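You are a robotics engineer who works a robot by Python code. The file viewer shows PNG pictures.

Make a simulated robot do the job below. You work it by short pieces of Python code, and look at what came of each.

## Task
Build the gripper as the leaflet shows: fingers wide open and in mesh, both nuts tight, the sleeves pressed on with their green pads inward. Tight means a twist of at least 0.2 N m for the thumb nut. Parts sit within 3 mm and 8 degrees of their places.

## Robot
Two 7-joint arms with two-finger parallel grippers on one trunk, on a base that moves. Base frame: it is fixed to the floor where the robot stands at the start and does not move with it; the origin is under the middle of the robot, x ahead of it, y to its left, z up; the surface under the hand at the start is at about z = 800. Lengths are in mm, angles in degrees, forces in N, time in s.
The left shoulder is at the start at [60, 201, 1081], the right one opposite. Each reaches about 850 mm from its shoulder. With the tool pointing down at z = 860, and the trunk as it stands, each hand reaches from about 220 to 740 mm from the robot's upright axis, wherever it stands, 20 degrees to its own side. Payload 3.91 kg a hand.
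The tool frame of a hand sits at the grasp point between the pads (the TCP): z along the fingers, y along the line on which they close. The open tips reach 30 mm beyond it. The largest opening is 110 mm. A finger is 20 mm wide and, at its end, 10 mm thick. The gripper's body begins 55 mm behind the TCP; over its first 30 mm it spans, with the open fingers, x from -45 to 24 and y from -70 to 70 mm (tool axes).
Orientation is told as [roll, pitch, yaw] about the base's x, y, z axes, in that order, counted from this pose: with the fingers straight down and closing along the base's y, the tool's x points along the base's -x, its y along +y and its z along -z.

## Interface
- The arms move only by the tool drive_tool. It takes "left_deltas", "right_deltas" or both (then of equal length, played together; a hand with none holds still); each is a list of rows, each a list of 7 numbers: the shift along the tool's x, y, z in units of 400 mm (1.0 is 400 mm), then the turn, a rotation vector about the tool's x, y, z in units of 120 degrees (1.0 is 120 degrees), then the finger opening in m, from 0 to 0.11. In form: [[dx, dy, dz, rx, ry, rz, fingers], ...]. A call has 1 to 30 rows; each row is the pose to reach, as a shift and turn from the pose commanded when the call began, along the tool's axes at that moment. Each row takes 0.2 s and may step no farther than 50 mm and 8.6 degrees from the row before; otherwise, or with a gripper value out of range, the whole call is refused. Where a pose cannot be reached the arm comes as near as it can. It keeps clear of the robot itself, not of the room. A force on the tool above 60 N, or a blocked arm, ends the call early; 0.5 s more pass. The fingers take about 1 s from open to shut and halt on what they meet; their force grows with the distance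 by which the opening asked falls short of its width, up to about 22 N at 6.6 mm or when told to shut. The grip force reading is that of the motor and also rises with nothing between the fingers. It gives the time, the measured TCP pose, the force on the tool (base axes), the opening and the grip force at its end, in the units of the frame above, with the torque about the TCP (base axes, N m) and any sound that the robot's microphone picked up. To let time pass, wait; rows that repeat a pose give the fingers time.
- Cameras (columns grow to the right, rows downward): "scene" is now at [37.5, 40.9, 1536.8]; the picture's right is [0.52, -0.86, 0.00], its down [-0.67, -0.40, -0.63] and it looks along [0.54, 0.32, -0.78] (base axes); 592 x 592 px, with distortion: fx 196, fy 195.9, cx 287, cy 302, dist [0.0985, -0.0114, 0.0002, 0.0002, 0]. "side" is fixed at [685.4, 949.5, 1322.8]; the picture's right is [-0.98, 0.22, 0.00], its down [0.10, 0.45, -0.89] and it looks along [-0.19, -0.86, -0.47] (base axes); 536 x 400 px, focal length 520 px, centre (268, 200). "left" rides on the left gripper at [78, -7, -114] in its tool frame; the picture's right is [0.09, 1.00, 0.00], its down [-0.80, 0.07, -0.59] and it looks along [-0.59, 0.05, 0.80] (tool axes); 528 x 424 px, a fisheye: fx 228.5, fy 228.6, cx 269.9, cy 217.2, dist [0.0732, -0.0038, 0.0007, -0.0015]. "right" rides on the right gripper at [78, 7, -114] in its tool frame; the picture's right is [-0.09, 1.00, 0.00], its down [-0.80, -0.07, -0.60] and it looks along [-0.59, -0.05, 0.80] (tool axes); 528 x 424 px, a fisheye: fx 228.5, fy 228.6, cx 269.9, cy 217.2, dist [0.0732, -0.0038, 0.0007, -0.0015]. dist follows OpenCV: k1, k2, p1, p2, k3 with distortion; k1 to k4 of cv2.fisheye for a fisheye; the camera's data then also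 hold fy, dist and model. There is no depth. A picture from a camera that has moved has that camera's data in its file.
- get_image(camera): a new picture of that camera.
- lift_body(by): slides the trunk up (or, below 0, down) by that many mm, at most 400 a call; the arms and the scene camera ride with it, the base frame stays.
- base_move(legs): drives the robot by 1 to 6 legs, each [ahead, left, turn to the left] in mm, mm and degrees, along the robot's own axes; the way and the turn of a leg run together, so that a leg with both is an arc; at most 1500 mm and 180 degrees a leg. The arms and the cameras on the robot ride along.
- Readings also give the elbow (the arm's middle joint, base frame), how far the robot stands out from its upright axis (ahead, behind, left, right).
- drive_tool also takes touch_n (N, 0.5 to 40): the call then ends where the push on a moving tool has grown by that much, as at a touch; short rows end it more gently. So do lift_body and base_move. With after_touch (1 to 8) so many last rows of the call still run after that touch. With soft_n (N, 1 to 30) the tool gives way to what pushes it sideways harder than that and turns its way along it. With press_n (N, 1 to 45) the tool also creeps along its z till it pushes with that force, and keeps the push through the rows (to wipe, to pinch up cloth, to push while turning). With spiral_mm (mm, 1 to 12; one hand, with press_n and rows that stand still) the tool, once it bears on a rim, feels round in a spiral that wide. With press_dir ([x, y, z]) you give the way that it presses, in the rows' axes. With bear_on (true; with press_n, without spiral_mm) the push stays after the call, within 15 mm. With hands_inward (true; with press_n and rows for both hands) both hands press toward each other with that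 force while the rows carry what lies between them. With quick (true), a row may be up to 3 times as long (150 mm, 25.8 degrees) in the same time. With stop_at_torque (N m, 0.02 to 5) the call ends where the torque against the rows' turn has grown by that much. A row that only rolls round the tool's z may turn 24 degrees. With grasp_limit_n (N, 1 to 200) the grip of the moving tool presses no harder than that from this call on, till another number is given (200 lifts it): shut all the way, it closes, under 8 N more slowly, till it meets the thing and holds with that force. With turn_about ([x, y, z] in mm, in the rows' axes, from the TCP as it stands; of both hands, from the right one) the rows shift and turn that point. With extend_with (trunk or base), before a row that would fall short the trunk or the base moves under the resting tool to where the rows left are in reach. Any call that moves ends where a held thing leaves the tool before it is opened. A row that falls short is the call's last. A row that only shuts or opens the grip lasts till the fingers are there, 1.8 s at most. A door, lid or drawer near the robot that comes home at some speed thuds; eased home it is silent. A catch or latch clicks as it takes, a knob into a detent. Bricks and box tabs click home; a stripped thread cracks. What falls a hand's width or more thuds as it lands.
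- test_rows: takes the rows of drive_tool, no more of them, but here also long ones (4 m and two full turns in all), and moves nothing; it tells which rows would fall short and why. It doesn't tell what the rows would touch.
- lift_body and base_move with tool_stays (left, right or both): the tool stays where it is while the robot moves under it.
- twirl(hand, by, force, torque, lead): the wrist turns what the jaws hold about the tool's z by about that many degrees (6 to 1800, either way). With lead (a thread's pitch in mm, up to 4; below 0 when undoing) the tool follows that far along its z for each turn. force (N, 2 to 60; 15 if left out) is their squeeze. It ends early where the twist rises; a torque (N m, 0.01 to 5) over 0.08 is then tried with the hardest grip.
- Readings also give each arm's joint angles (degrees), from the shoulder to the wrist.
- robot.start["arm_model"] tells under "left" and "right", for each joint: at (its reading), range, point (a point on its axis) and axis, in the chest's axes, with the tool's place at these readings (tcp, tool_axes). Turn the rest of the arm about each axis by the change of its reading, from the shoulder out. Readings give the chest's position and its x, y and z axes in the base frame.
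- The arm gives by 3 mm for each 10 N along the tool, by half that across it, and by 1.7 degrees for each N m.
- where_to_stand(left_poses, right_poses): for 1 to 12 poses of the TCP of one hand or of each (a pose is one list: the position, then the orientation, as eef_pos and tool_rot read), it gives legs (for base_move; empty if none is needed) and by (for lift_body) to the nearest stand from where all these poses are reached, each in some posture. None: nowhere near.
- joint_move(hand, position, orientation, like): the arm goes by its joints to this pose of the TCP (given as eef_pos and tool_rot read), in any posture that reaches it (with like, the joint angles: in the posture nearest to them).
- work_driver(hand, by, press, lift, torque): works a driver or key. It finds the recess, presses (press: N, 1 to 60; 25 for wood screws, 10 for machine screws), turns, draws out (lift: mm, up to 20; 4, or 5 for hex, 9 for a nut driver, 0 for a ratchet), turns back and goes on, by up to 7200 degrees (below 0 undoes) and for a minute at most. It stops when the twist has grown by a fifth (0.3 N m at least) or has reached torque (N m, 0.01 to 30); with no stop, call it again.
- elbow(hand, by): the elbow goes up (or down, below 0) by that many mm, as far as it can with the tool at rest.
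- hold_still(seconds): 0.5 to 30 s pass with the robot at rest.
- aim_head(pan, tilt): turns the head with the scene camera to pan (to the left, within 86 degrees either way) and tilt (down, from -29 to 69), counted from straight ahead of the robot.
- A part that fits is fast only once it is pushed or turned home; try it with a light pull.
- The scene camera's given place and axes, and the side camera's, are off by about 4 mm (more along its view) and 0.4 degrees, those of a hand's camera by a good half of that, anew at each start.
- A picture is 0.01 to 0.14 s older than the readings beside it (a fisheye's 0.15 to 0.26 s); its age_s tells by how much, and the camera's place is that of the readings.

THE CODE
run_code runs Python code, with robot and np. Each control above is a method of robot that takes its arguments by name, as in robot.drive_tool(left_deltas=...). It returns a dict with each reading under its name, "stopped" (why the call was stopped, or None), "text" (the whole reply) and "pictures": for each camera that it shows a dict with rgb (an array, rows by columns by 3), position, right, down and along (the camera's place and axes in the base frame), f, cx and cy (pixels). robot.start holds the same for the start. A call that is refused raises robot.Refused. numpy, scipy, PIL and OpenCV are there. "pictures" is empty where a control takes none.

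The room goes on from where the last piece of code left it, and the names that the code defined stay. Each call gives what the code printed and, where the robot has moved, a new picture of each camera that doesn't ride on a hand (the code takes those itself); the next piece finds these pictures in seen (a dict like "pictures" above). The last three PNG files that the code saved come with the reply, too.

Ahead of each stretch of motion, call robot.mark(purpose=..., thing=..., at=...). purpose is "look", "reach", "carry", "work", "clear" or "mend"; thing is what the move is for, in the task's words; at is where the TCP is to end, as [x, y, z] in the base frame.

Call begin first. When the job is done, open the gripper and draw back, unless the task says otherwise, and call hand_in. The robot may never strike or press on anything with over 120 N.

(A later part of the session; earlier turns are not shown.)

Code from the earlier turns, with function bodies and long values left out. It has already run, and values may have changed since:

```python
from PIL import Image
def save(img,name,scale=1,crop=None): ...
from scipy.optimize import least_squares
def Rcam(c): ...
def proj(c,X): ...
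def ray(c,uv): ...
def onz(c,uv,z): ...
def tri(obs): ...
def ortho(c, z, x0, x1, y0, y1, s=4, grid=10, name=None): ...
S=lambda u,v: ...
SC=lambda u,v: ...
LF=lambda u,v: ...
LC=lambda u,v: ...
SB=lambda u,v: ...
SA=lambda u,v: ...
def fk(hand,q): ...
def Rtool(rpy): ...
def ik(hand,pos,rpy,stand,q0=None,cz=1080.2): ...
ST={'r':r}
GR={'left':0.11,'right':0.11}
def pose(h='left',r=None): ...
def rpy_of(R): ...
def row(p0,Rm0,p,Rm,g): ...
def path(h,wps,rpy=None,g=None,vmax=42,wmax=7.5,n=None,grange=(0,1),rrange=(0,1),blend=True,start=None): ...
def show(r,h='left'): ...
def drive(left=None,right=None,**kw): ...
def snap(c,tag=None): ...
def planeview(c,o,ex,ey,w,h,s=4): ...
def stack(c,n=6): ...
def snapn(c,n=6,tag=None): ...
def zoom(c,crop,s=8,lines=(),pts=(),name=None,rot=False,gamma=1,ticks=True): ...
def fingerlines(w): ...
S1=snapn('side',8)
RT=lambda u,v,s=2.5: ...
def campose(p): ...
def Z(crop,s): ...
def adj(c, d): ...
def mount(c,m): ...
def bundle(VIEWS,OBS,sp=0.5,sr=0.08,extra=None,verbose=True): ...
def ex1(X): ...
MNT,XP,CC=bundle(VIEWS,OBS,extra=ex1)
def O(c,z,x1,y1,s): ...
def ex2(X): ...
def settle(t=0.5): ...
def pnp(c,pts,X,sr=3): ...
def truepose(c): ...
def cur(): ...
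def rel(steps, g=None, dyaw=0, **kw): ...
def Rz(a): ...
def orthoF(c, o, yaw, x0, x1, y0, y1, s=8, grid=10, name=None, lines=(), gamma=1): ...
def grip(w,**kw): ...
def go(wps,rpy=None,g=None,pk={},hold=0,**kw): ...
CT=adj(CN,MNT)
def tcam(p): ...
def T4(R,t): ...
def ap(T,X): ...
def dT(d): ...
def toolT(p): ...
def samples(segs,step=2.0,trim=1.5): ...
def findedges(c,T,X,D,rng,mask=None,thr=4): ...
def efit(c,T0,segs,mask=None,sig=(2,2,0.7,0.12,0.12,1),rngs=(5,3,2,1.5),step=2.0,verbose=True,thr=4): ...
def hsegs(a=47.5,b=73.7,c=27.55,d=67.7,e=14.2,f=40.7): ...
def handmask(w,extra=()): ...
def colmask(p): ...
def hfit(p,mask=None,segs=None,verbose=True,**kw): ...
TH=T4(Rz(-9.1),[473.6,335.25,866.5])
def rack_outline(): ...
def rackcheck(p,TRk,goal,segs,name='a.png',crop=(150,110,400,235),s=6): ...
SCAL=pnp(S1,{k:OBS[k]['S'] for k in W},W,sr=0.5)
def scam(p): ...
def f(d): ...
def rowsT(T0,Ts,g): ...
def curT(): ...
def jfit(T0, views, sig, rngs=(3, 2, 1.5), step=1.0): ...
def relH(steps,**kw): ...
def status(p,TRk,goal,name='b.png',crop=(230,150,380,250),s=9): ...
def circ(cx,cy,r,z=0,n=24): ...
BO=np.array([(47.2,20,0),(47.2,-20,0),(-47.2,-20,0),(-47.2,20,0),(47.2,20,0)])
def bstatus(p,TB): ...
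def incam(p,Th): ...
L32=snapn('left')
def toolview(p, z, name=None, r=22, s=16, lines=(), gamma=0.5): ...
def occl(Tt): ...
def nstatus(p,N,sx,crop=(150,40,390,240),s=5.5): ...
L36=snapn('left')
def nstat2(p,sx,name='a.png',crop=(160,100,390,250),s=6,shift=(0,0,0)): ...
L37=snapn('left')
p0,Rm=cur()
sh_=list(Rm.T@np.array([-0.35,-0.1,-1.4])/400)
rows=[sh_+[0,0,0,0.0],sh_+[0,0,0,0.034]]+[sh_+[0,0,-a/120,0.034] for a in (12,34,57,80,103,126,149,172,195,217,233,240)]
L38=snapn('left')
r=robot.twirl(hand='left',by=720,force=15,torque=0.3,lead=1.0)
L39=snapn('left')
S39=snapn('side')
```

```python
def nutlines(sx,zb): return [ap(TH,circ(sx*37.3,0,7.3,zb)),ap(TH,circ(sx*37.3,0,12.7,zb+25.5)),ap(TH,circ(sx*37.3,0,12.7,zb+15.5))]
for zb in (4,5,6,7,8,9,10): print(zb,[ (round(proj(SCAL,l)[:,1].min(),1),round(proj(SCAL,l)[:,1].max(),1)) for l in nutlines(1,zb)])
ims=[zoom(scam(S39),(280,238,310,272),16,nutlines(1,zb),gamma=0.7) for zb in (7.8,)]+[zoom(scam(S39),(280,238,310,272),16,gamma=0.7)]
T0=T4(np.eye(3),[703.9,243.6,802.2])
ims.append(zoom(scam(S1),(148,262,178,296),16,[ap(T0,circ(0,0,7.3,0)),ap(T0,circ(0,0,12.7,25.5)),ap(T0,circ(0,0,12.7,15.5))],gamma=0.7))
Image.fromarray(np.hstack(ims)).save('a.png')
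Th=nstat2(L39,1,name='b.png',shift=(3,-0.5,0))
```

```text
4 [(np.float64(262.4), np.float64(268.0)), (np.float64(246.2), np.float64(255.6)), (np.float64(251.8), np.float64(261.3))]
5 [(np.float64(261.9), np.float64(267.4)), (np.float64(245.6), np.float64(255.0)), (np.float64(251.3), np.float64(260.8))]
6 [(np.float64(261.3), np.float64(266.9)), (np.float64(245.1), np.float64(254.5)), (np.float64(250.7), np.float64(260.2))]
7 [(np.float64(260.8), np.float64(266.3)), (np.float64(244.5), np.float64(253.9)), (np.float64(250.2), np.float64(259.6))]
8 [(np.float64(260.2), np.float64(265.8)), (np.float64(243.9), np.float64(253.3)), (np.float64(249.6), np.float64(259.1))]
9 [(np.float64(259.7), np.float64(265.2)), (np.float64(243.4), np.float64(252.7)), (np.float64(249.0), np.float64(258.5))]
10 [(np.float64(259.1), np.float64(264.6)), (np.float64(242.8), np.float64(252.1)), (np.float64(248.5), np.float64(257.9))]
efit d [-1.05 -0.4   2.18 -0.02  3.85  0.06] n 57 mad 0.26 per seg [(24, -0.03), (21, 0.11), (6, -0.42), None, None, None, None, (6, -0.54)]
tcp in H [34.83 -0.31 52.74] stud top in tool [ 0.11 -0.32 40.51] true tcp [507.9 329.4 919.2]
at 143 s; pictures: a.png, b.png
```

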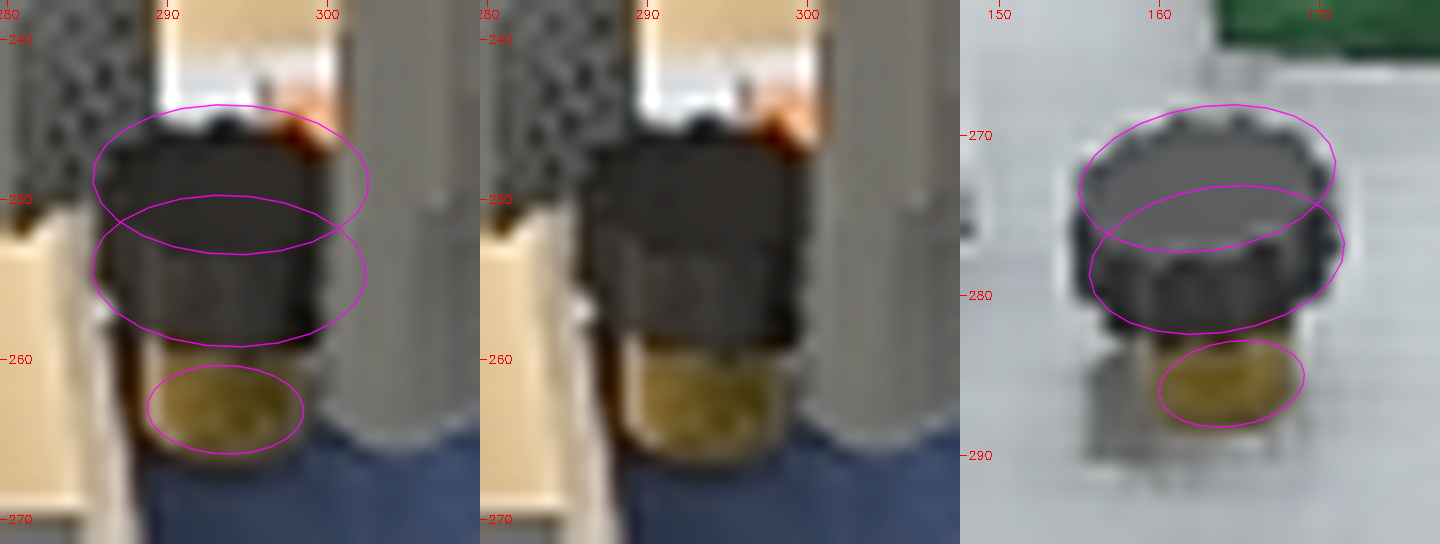

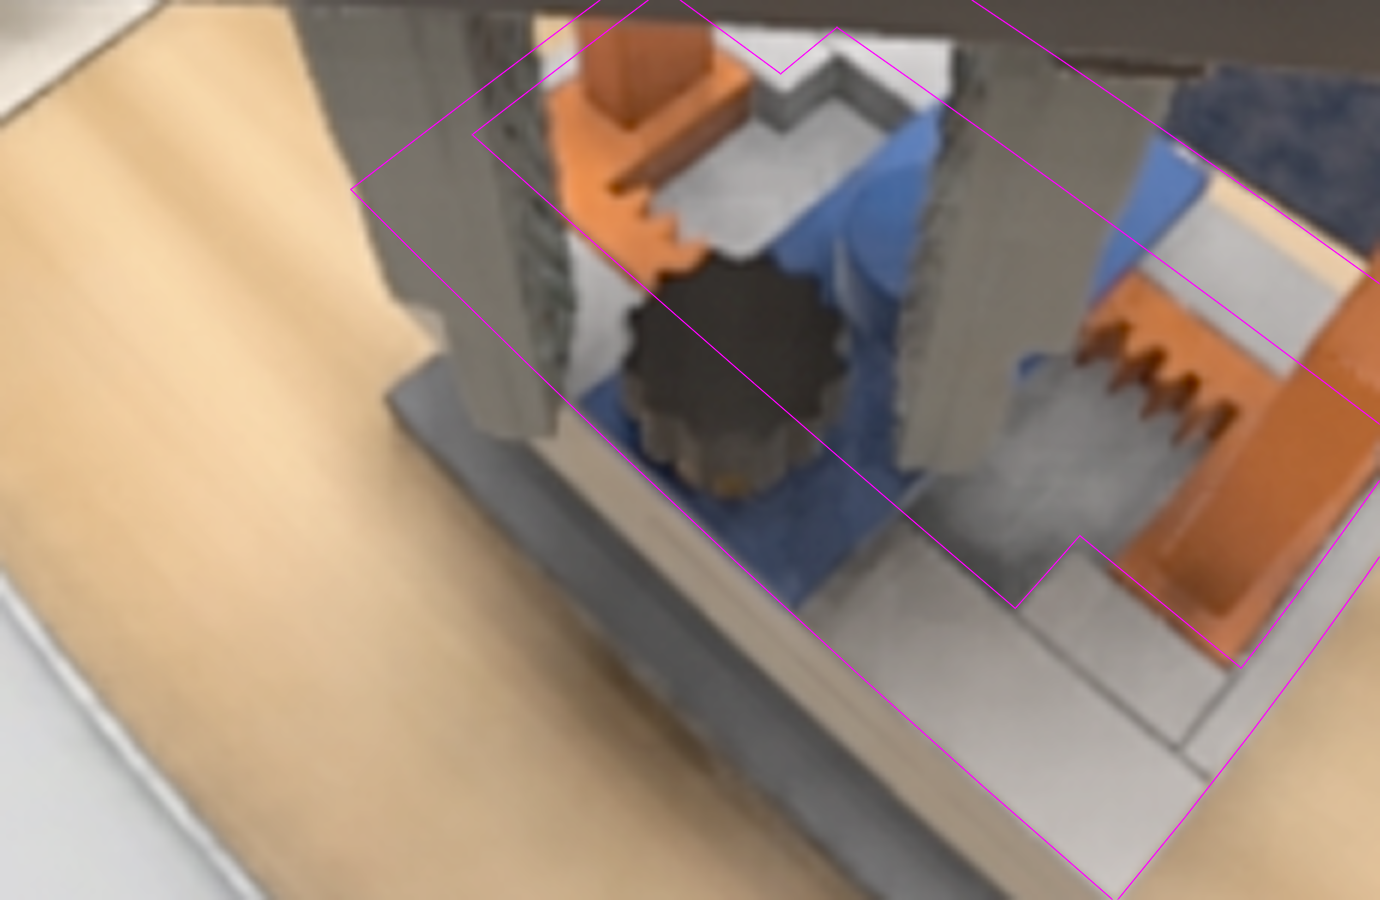

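```python
r=robot.twirl(hand='left',by=1700,force=15,torque=0.3,lead=1.0); ST['r']=r; show(r)
settle()
GR['left']=ST['r']['left_gripper_width']/1000
L40=snapn('left'); save(np.rot90(L40['rgb'],2),'a.png',2)
toolview(L40,19.9,'b.png',lines=[circ(0,0,13)]);
S40=snapn('side'); zoom(scam(S40),(270,225,340,285),14,nutlines(1,4)[:1],name='c.png');
```

```text
t 186.5 stopped it turns too hard, or the strokes slip, at about 0.25 N m pos [508.3, 328.8, 918.7] rot [-0.3, -0.9, -136.6] F [-0.6, -0.6, 0.3] T [-0.01, 0.01, 0.02] w 38.5 gf 0.0 q [16.1, 25.3, 15.0, 120.7, -40.6, 42.3, -102.1]
   | fingers rolled: 516.0
   | strokes: 5
   | stopped: it turns too hard, or the strokes slip, at about 0.25 N m
t 187.0 stopped None pos [508.3, 328.7, 918.7] rot [-0.3, -0.9, -136.6] F [-0.4, 0.5, -0.3] T [-0.04, -0.01, -0.02] w 38.5 gf 0.1 q [16.1, 25.3, 15.0, 120.7, -40.6, 42.3, -102.1]
   cam-tcp [507.31 329.58 918.58] [  -0.28   -0.88 -136.61]
at 187 s; pictures: scene, side, a.png, b.png, c.png
```

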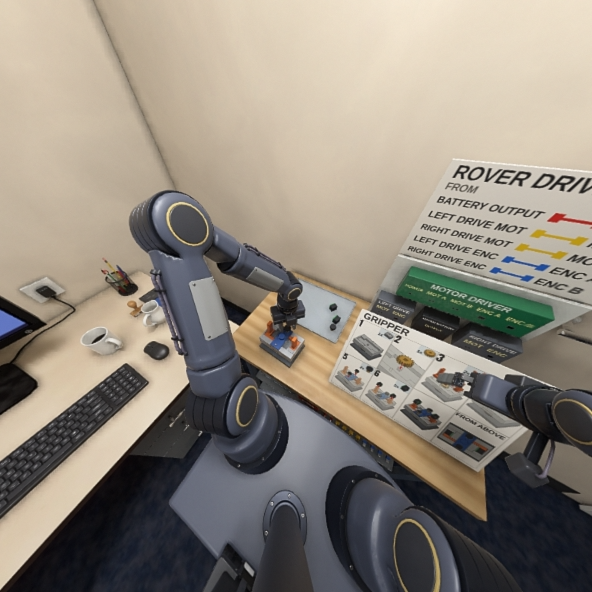

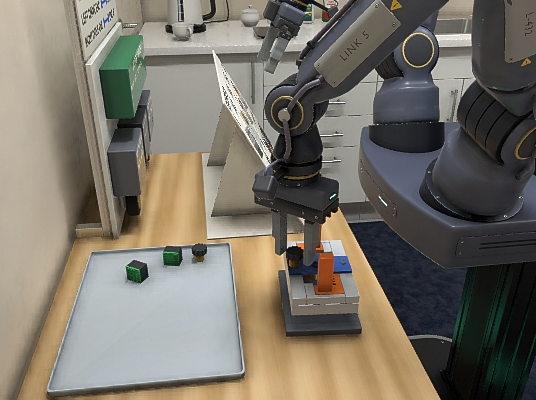

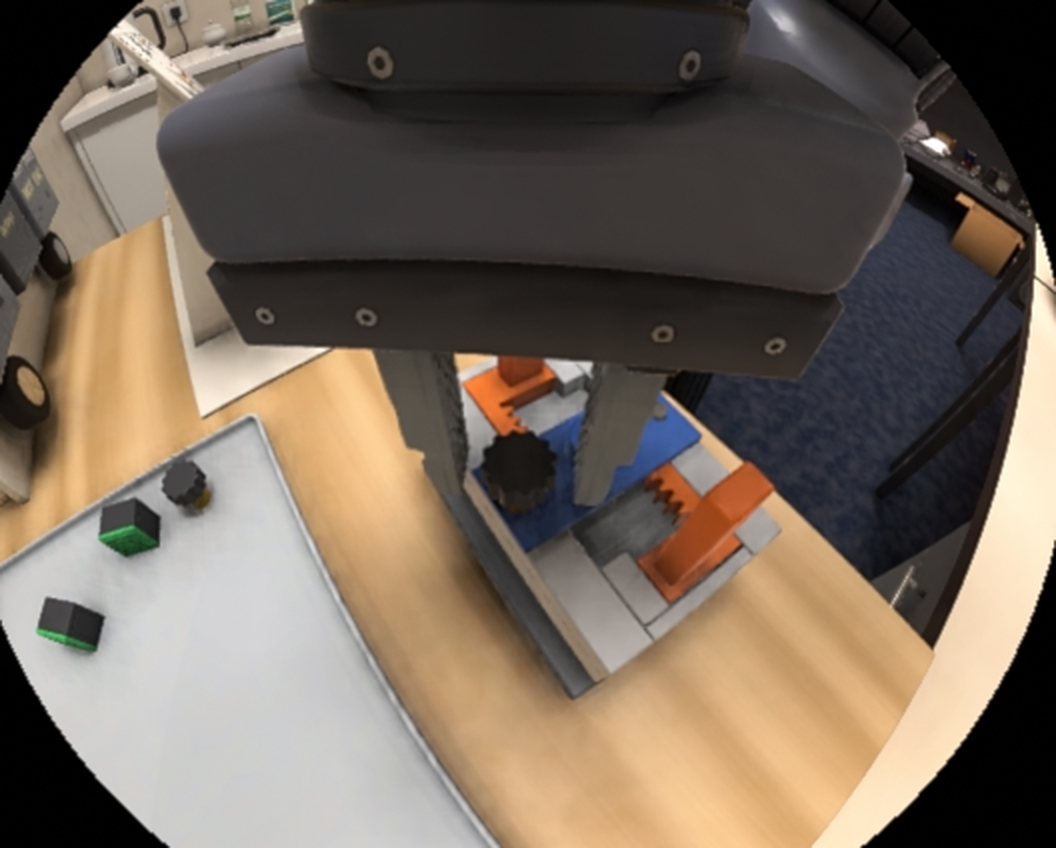

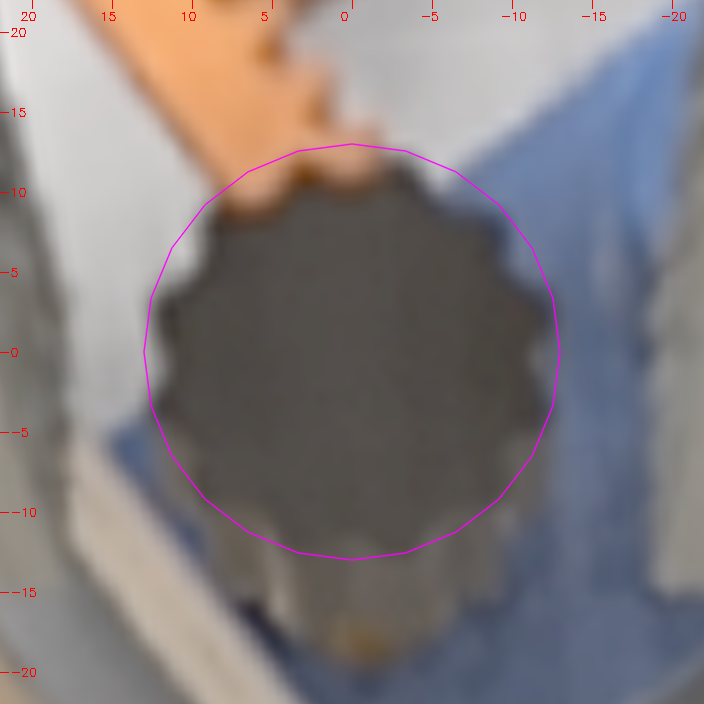

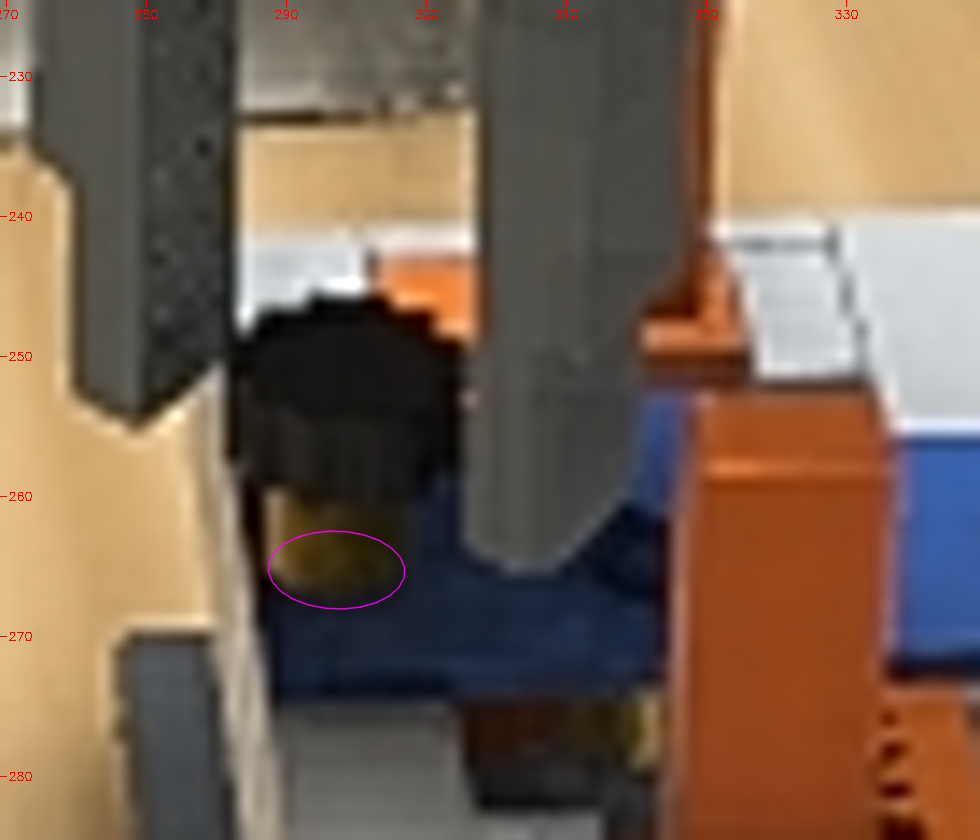

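```python
def handpnp(p,pts,shift=(0,0,0)):
    Th0=np.linalg.inv(T4(np.eye(3),shift)@toolT(p))@TH
    X=np.array([a for a,b in pts],float); U=np.array([b for a,b in pts],float)
    s=least_squares(lambda d:np.r_[((proj(CT,ap(Th0@dT(d),X))-U)/0.4).ravel(),d/np.array([5,5,2,0.3,0.3,0.5])],np.zeros(6))
    print('pnp',np.round(s.x,2),np.round(s.fun[:-6]*0.4,1)); return Th0@dT(s.x)
zoom(L40,(130,70,310,250),7,name='a.png',rot=True,ticks=False,gamma=0.7)
zoom(S40,(280,238,360,282),16,name='b.png',gamma=0.6)
zoom(L36,(235,140,305,200),18,name='c.png',rot=True,ticks=False,gamma=0.6);
```

```text
at 187 s; pictures: a.png, b.png, c.png
```

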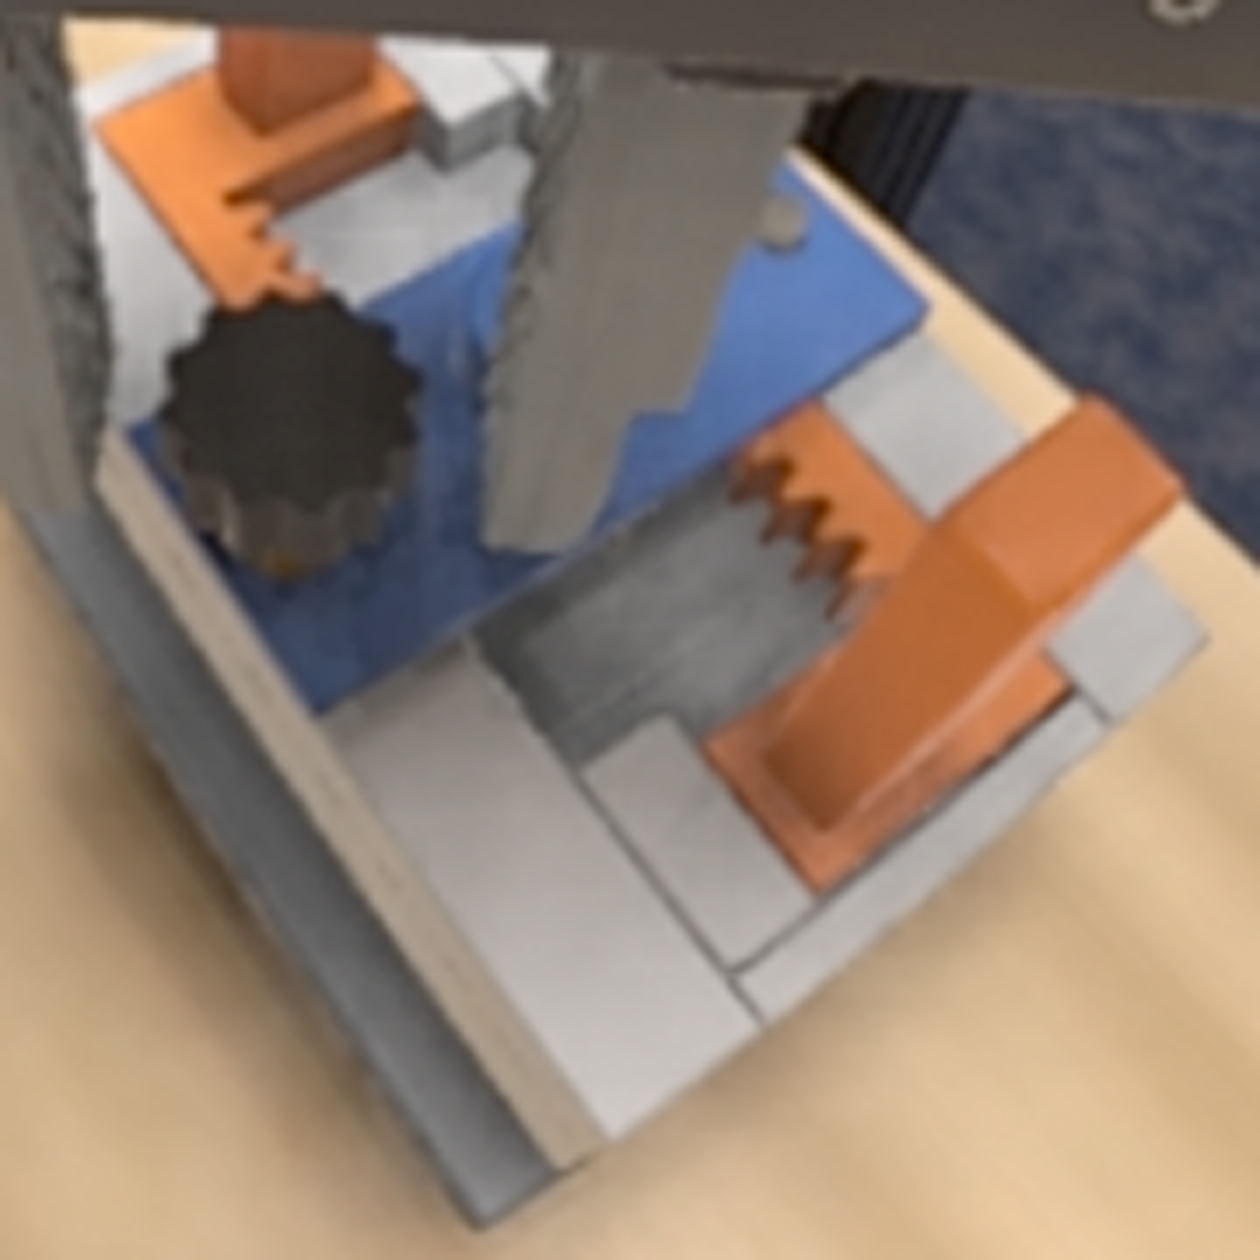

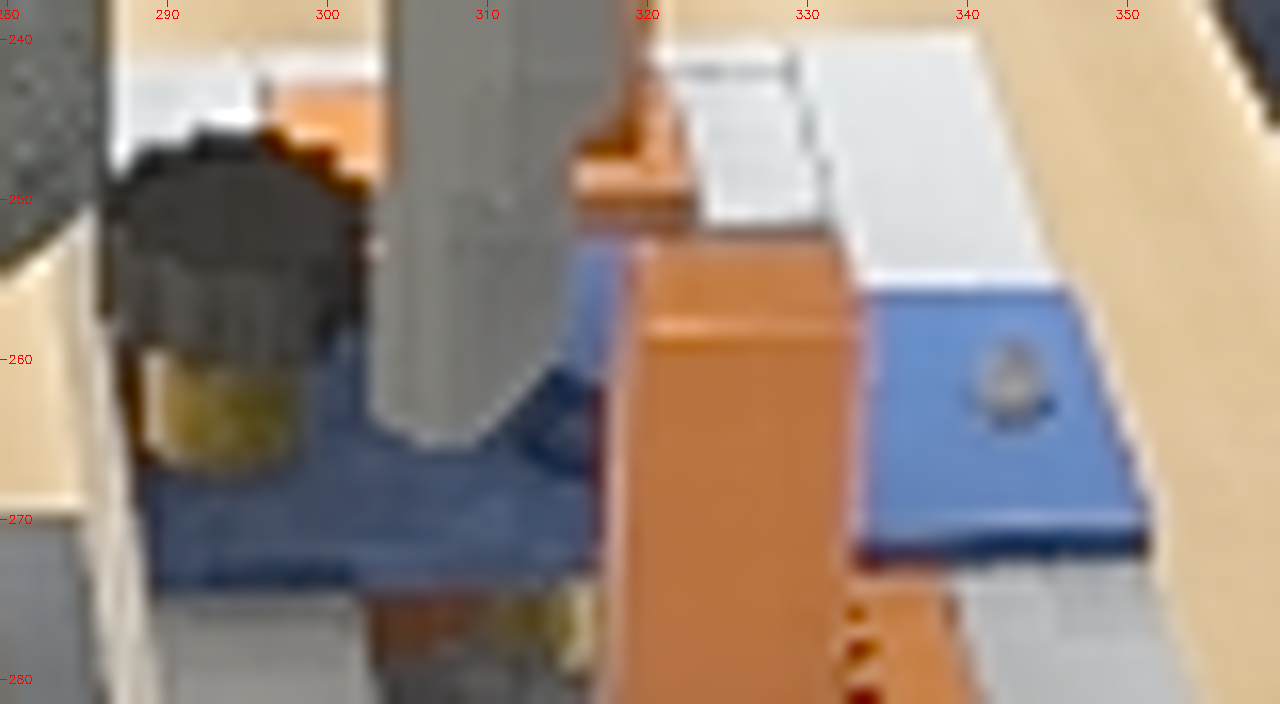

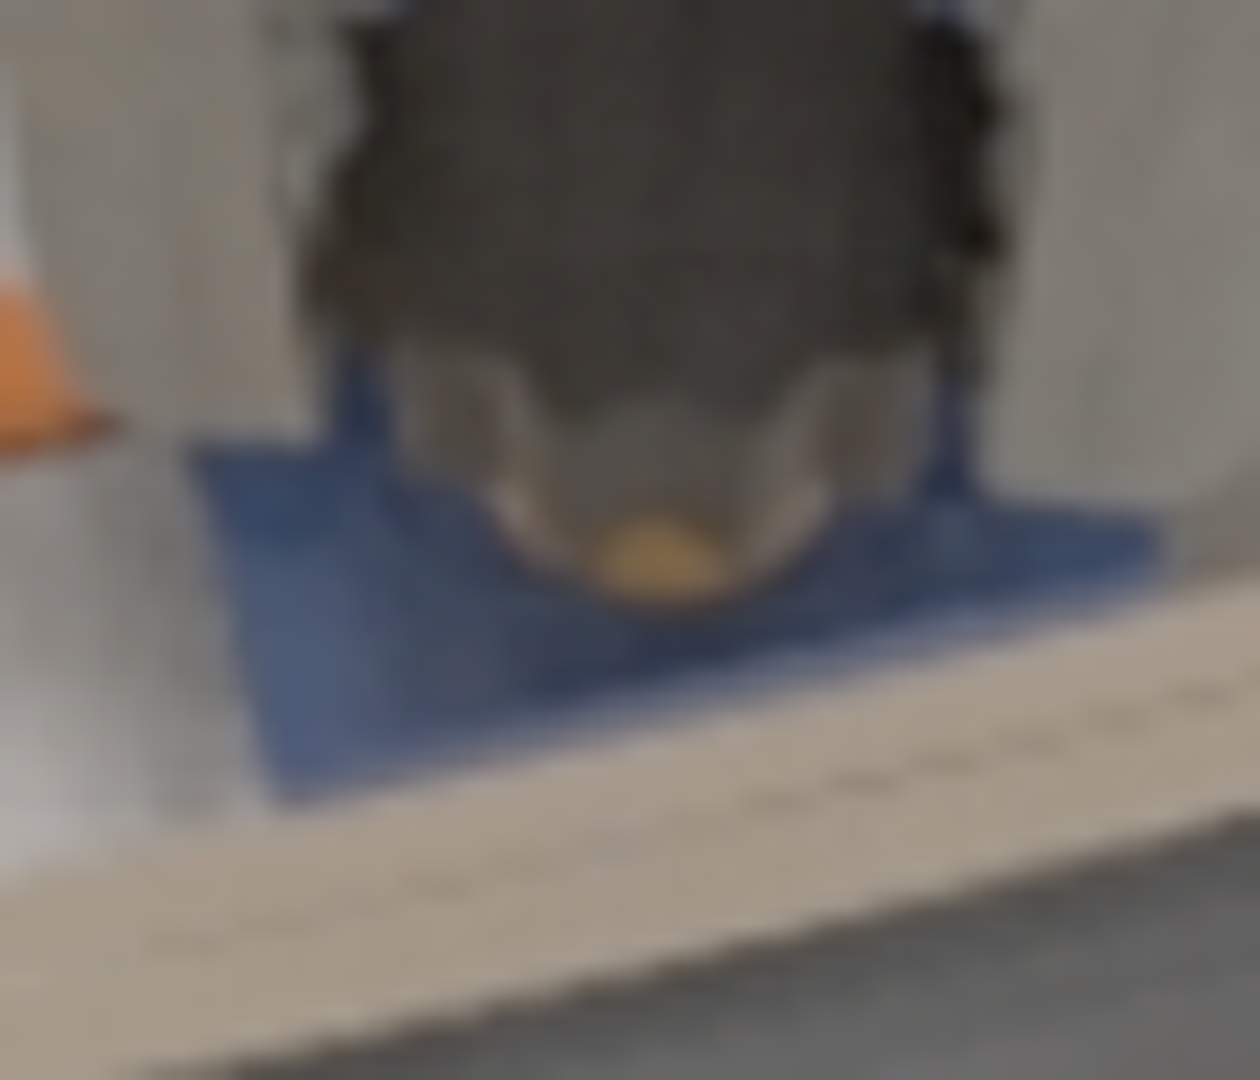

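```python
def ZR(crop,s): return lambda u,v:(crop[2]-(u+.5)/s-.5,crop[3]-(v+.5)/s-.5)
z40=ZR((130,70,310,250),7)
pts=[((47.5,73.7,0),z40(613,1140)),((-47.5,73.7,0),z40(1210,637)),((27.55,67.7,0),z40(730,973)),((-27.55,67.7,0),z40(1082,692)),((27.55,40.7,0),z40(580,768)),((14.2,40.7,0),z40(672,713)),((-14.2,-40.7,0),z40(452,127)),((27.4,-67,0),z40(95,125))]
Th=handpnp(L40,pts)
Ti=np.linalg.inv(Th); print('tcp in H',np.round(Ti[:3,3],2))
c40=incam(L40,Th)
ims=[orthoF(c40,[37.3,0,z],0,-18,18,-18,18,13,5,lines=[circ(0,0,12.8)],gamma=0.6) for z in (29.5,30.5,31.5)]
Image.fromarray(np.hstack(ims)).save('a.png')
orthoF(c40,[0,0,4],0,-55,55,-30,30,9,10,'b.png',lines=[BO,circ(37.3,0,7.3),circ(-37.3,0,4)],gamma=0.6)
zoom(scam(S40),(280,238,360,282),16,[ap(TH,BO+[0,0,4]),nutlines(1,4)[0],nutlines(1,4)[1]],name='c.png',gamma=0.6);
```

```text
pnp [-5.18 -0.82 -1.75  0.   -0.14 -0.27] [-0.   0.3 -0.3  0.2 -0.2 -0.5  0.4  0.2  0.3 -0.8 -0.   0.6 -0.   0.
 -0.2  0.1]
tcp in H [39.49  0.74 53.74]
at 187 s; pictures: a.png, b.png, c.png
```

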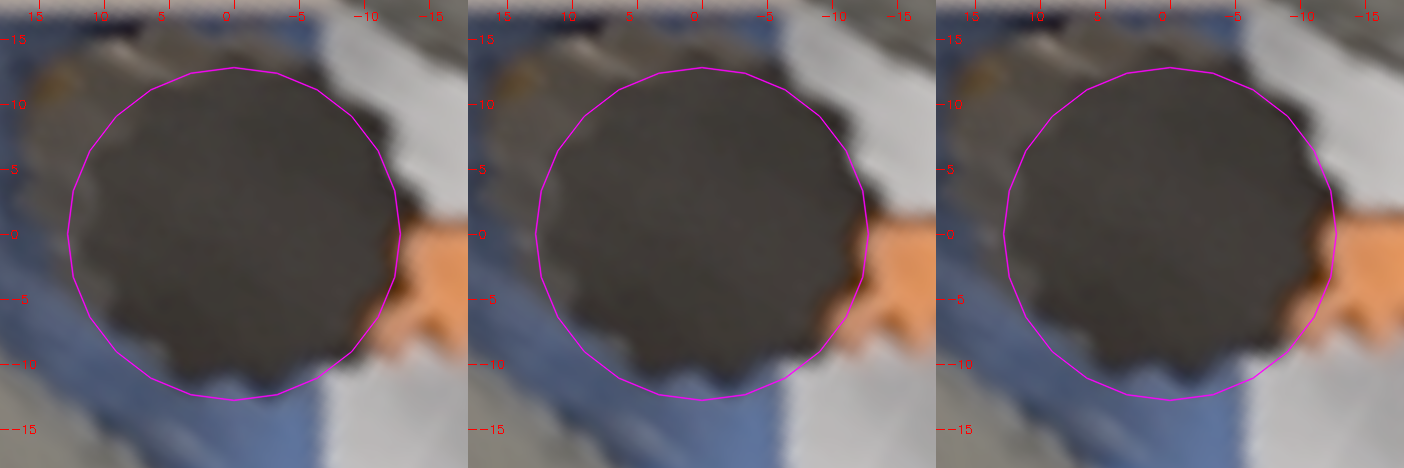

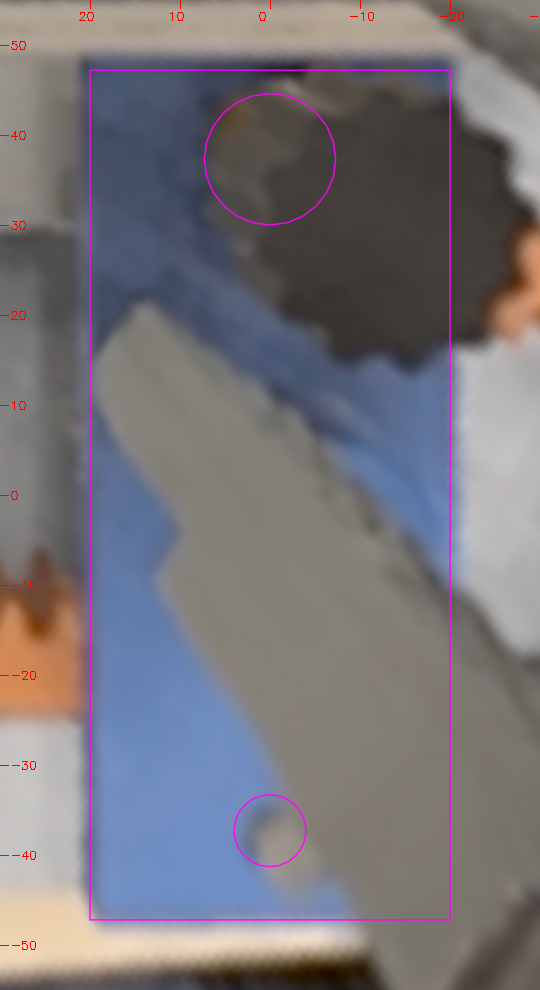

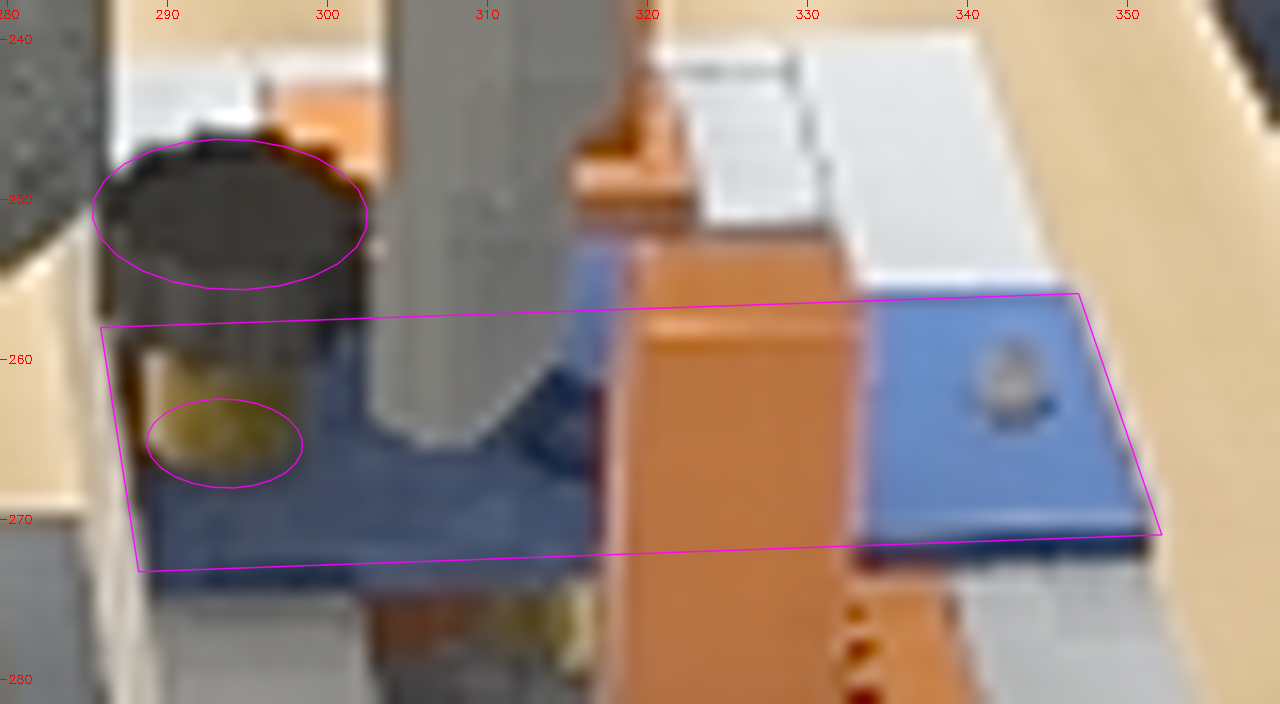

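```python
rows=[[0,0,0,0,0,0,0.0]]+[[0,0,0,0,0,a/120,0.0] for a in (1,2,3,4,5,6,7,8,8)]
r=drive(rows,stop_at_torque=0.33,grasp_limit_n=200)
tq=[r['left_torque']]
for i in range(2):
    r=robot.hold_still(seconds=0.5); ST['r']=r; tq.append(r['left_torque'])
print(tq); show(r)
L41=snapn('left')
a=toolview(L40,20.5,lines=[circ(0,0,13)]); b=toolview(L41,20.5,lines=[circ(0,0,13)]); Image.fromarray(np.hstack([a,b])).save('b.png')
```

```text
t 191.6 stopped None pos [508.6, 328.7, 919.1] rot [0.0, -0.6, -144.2] F [2.9, -0.5, -0.2] T [0.11, 0.01, 0.12] w 24.1 gf 22.8 q [17.2, 25.2, 16.4, 121.0, -41.7, 42.4, -108.7]
   | left joints allow a turn about the tool's z of: [70.0, -360.0]
[[0.11, 0.01, 0.12], [0.15, 0.02, 0.08], [0.15, 0.01, 0.08]]
t 192.7 stopped None pos [508.6, 328.8, 919.1] rot [0.0, -0.6, -144.5] F [4.6, -0.5, -0.3] T [0.15, 0.01, 0.08] w 24.1 gf 22.1 q [17.2, 25.2, 16.5, 121.0, -41.7, 42.4, -108.9]
at 193 s; pictures: scene, side, b.png
```

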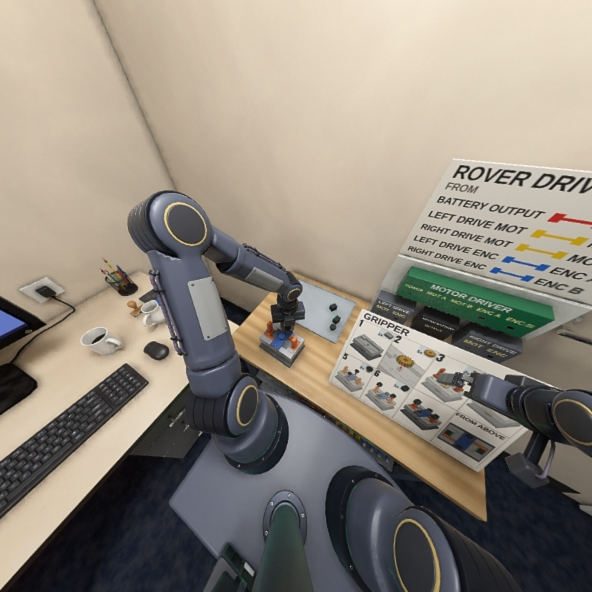

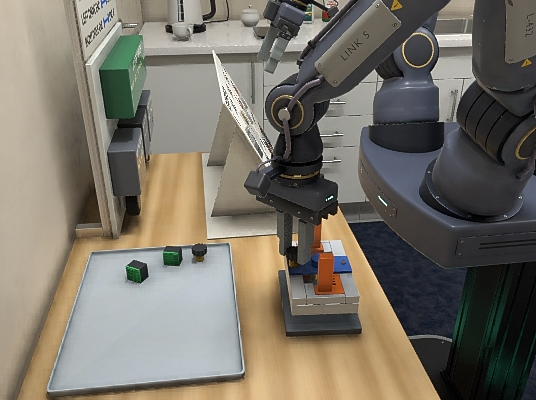

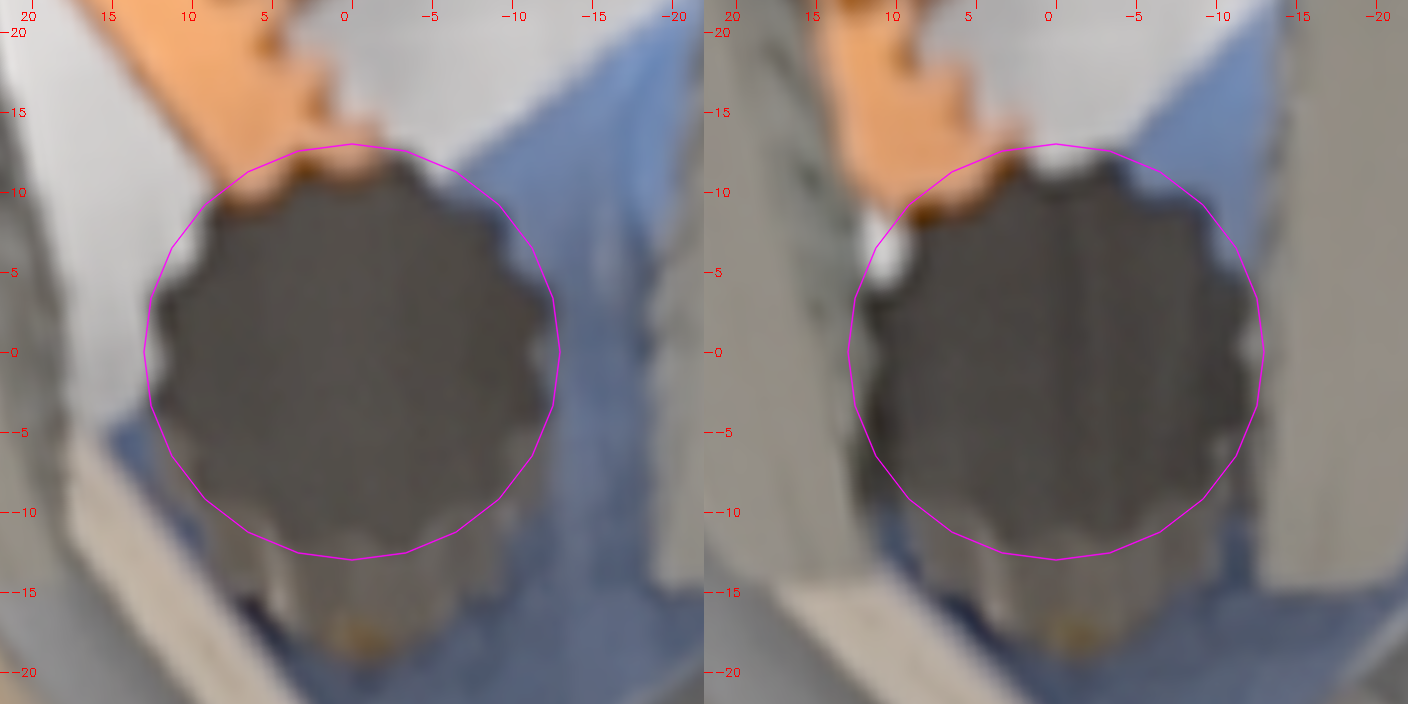

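```python
p0,Rm=cur(); sh_=list(Rm.T@np.array([0.5,0,0])/400)
def twist(total,step,grow,shift=None,g=0.0):
    s=shift or [0,0,0]
    rows=[list(s)+[0,0,a/120,g] for a in np.arange(step,total+.01,step)]
    r=drive(rows,stop_at_torque=grow); tq=[r['left_torque']]
    for i in range(2):
        r=robot.hold_still(seconds=0.5); ST['r']=r; tq.append(r['left_torque'])
    print(tq); show(r); return r
r=twist(54,3,0.2,sh_)
L42=snapn('left')
a=toolview(L41,20.5,lines=[circ(0,0,13)]); b=toolview(L42,20.5,lines=[circ(0,0,13)]); Image.fromarray(np.hstack([a,b])).save('b.png')
```

```text
t 193.8 stopped stopped in row 3 (left hand): the torque grew by the amount asked; the commanded pose is now the measured one pos [508.6, 328.7, 919.1] rot [-0.1, -0.7, -150.2] F [-1.3, 3.2, 0.8] T [0.01, -0.02, -0.13] w 24.1 gf 22.2 q [18.0, 25.5, 17.6, 120.8, -42.3, 42.9, -114.0]
   | left joints allow a turn about the tool's z of: [70.0, -360.0]
   | stopped in row 3 (left hand): the torque grew by the amount asked; the commanded pose is now the measured one
[[0.01, -0.02, -0.13], [0.04, -0.01, -0.07], [0.03, -0.04, -0.04]]
t 194.8 stopped None pos [508.6, 328.7, 919.1] rot [-0.1, -0.5, -149.8] F [-0.8, 1.5, -0.3] T [0.03, -0.04, -0.04] w 24.1 gf 22.1 q [18.0, 25.5, 17.5, 120.8, -42.3, 42.9, -113.8]
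at 195 s; pictures: scene, side, b.png
```

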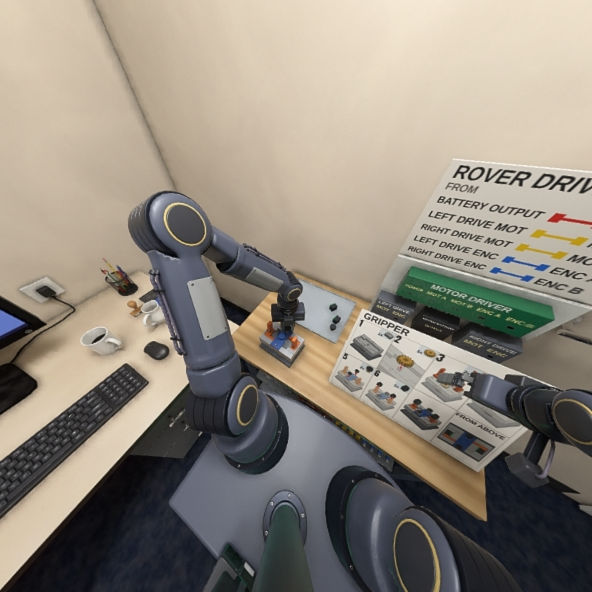

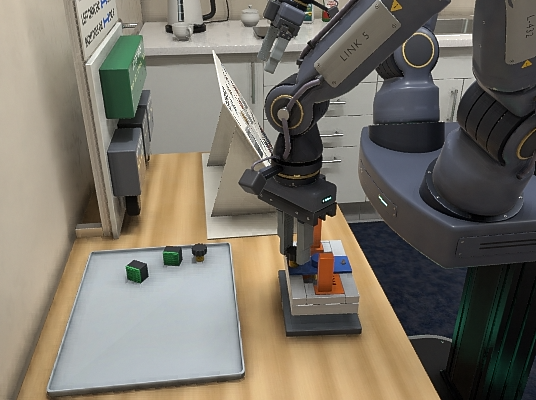

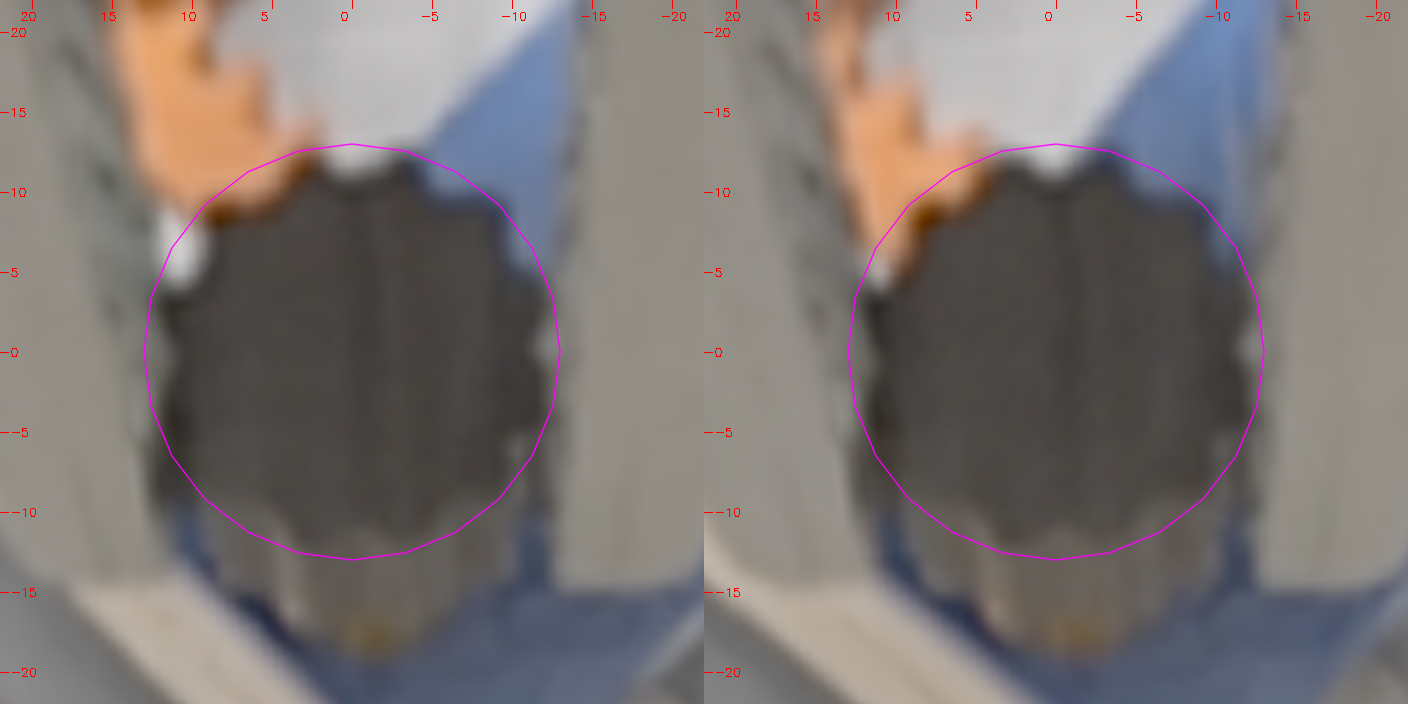

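```python
r=twist(20,2,0.35)
L43=snapn('left')
a=toolview(L42,20.5,lines=[circ(0,0,13)]); b=toolview(L43,20.5,lines=[circ(0,0,13)]); Image.fromarray(np.hstack([a,b])).save('b.png')
orthoF(mount(L32,MNT),[0,0,827.7],0,610,710,150,215,11,10,'a.png',gamma=0.7);
```

```text
t 198.6 stopped None pos [508.6, 328.8, 919.1] rot [-0.1, -0.7, -169.0] F [-1.2, 2.5, 2.0] T [0.02, -0.03, 0.34] w 24.1 gf 21.7 q [21.1, 26.1, 21.3, 120.7, -44.1, 44.2, -131.5]
   | left joints allow a turn about the tool's z of: [50.0, -360.0]
[[0.02, -0.03, 0.34], [0.03, -0.04, 0.09], [0.01, -0.04, 0.07]]
t 199.6 stopped None pos [508.6, 328.8, 919.1] rot [0.0, -0.9, -169.6] F [-0.4, 2.9, 2.4] T [0.01, -0.04, 0.07] w 24.1 gf 22.5 q [21.1, 26.1, 21.3, 120.7, -44.2, 44.3, -131.9]
at 200 s; pictures: scene, side, b.png, a.png
```

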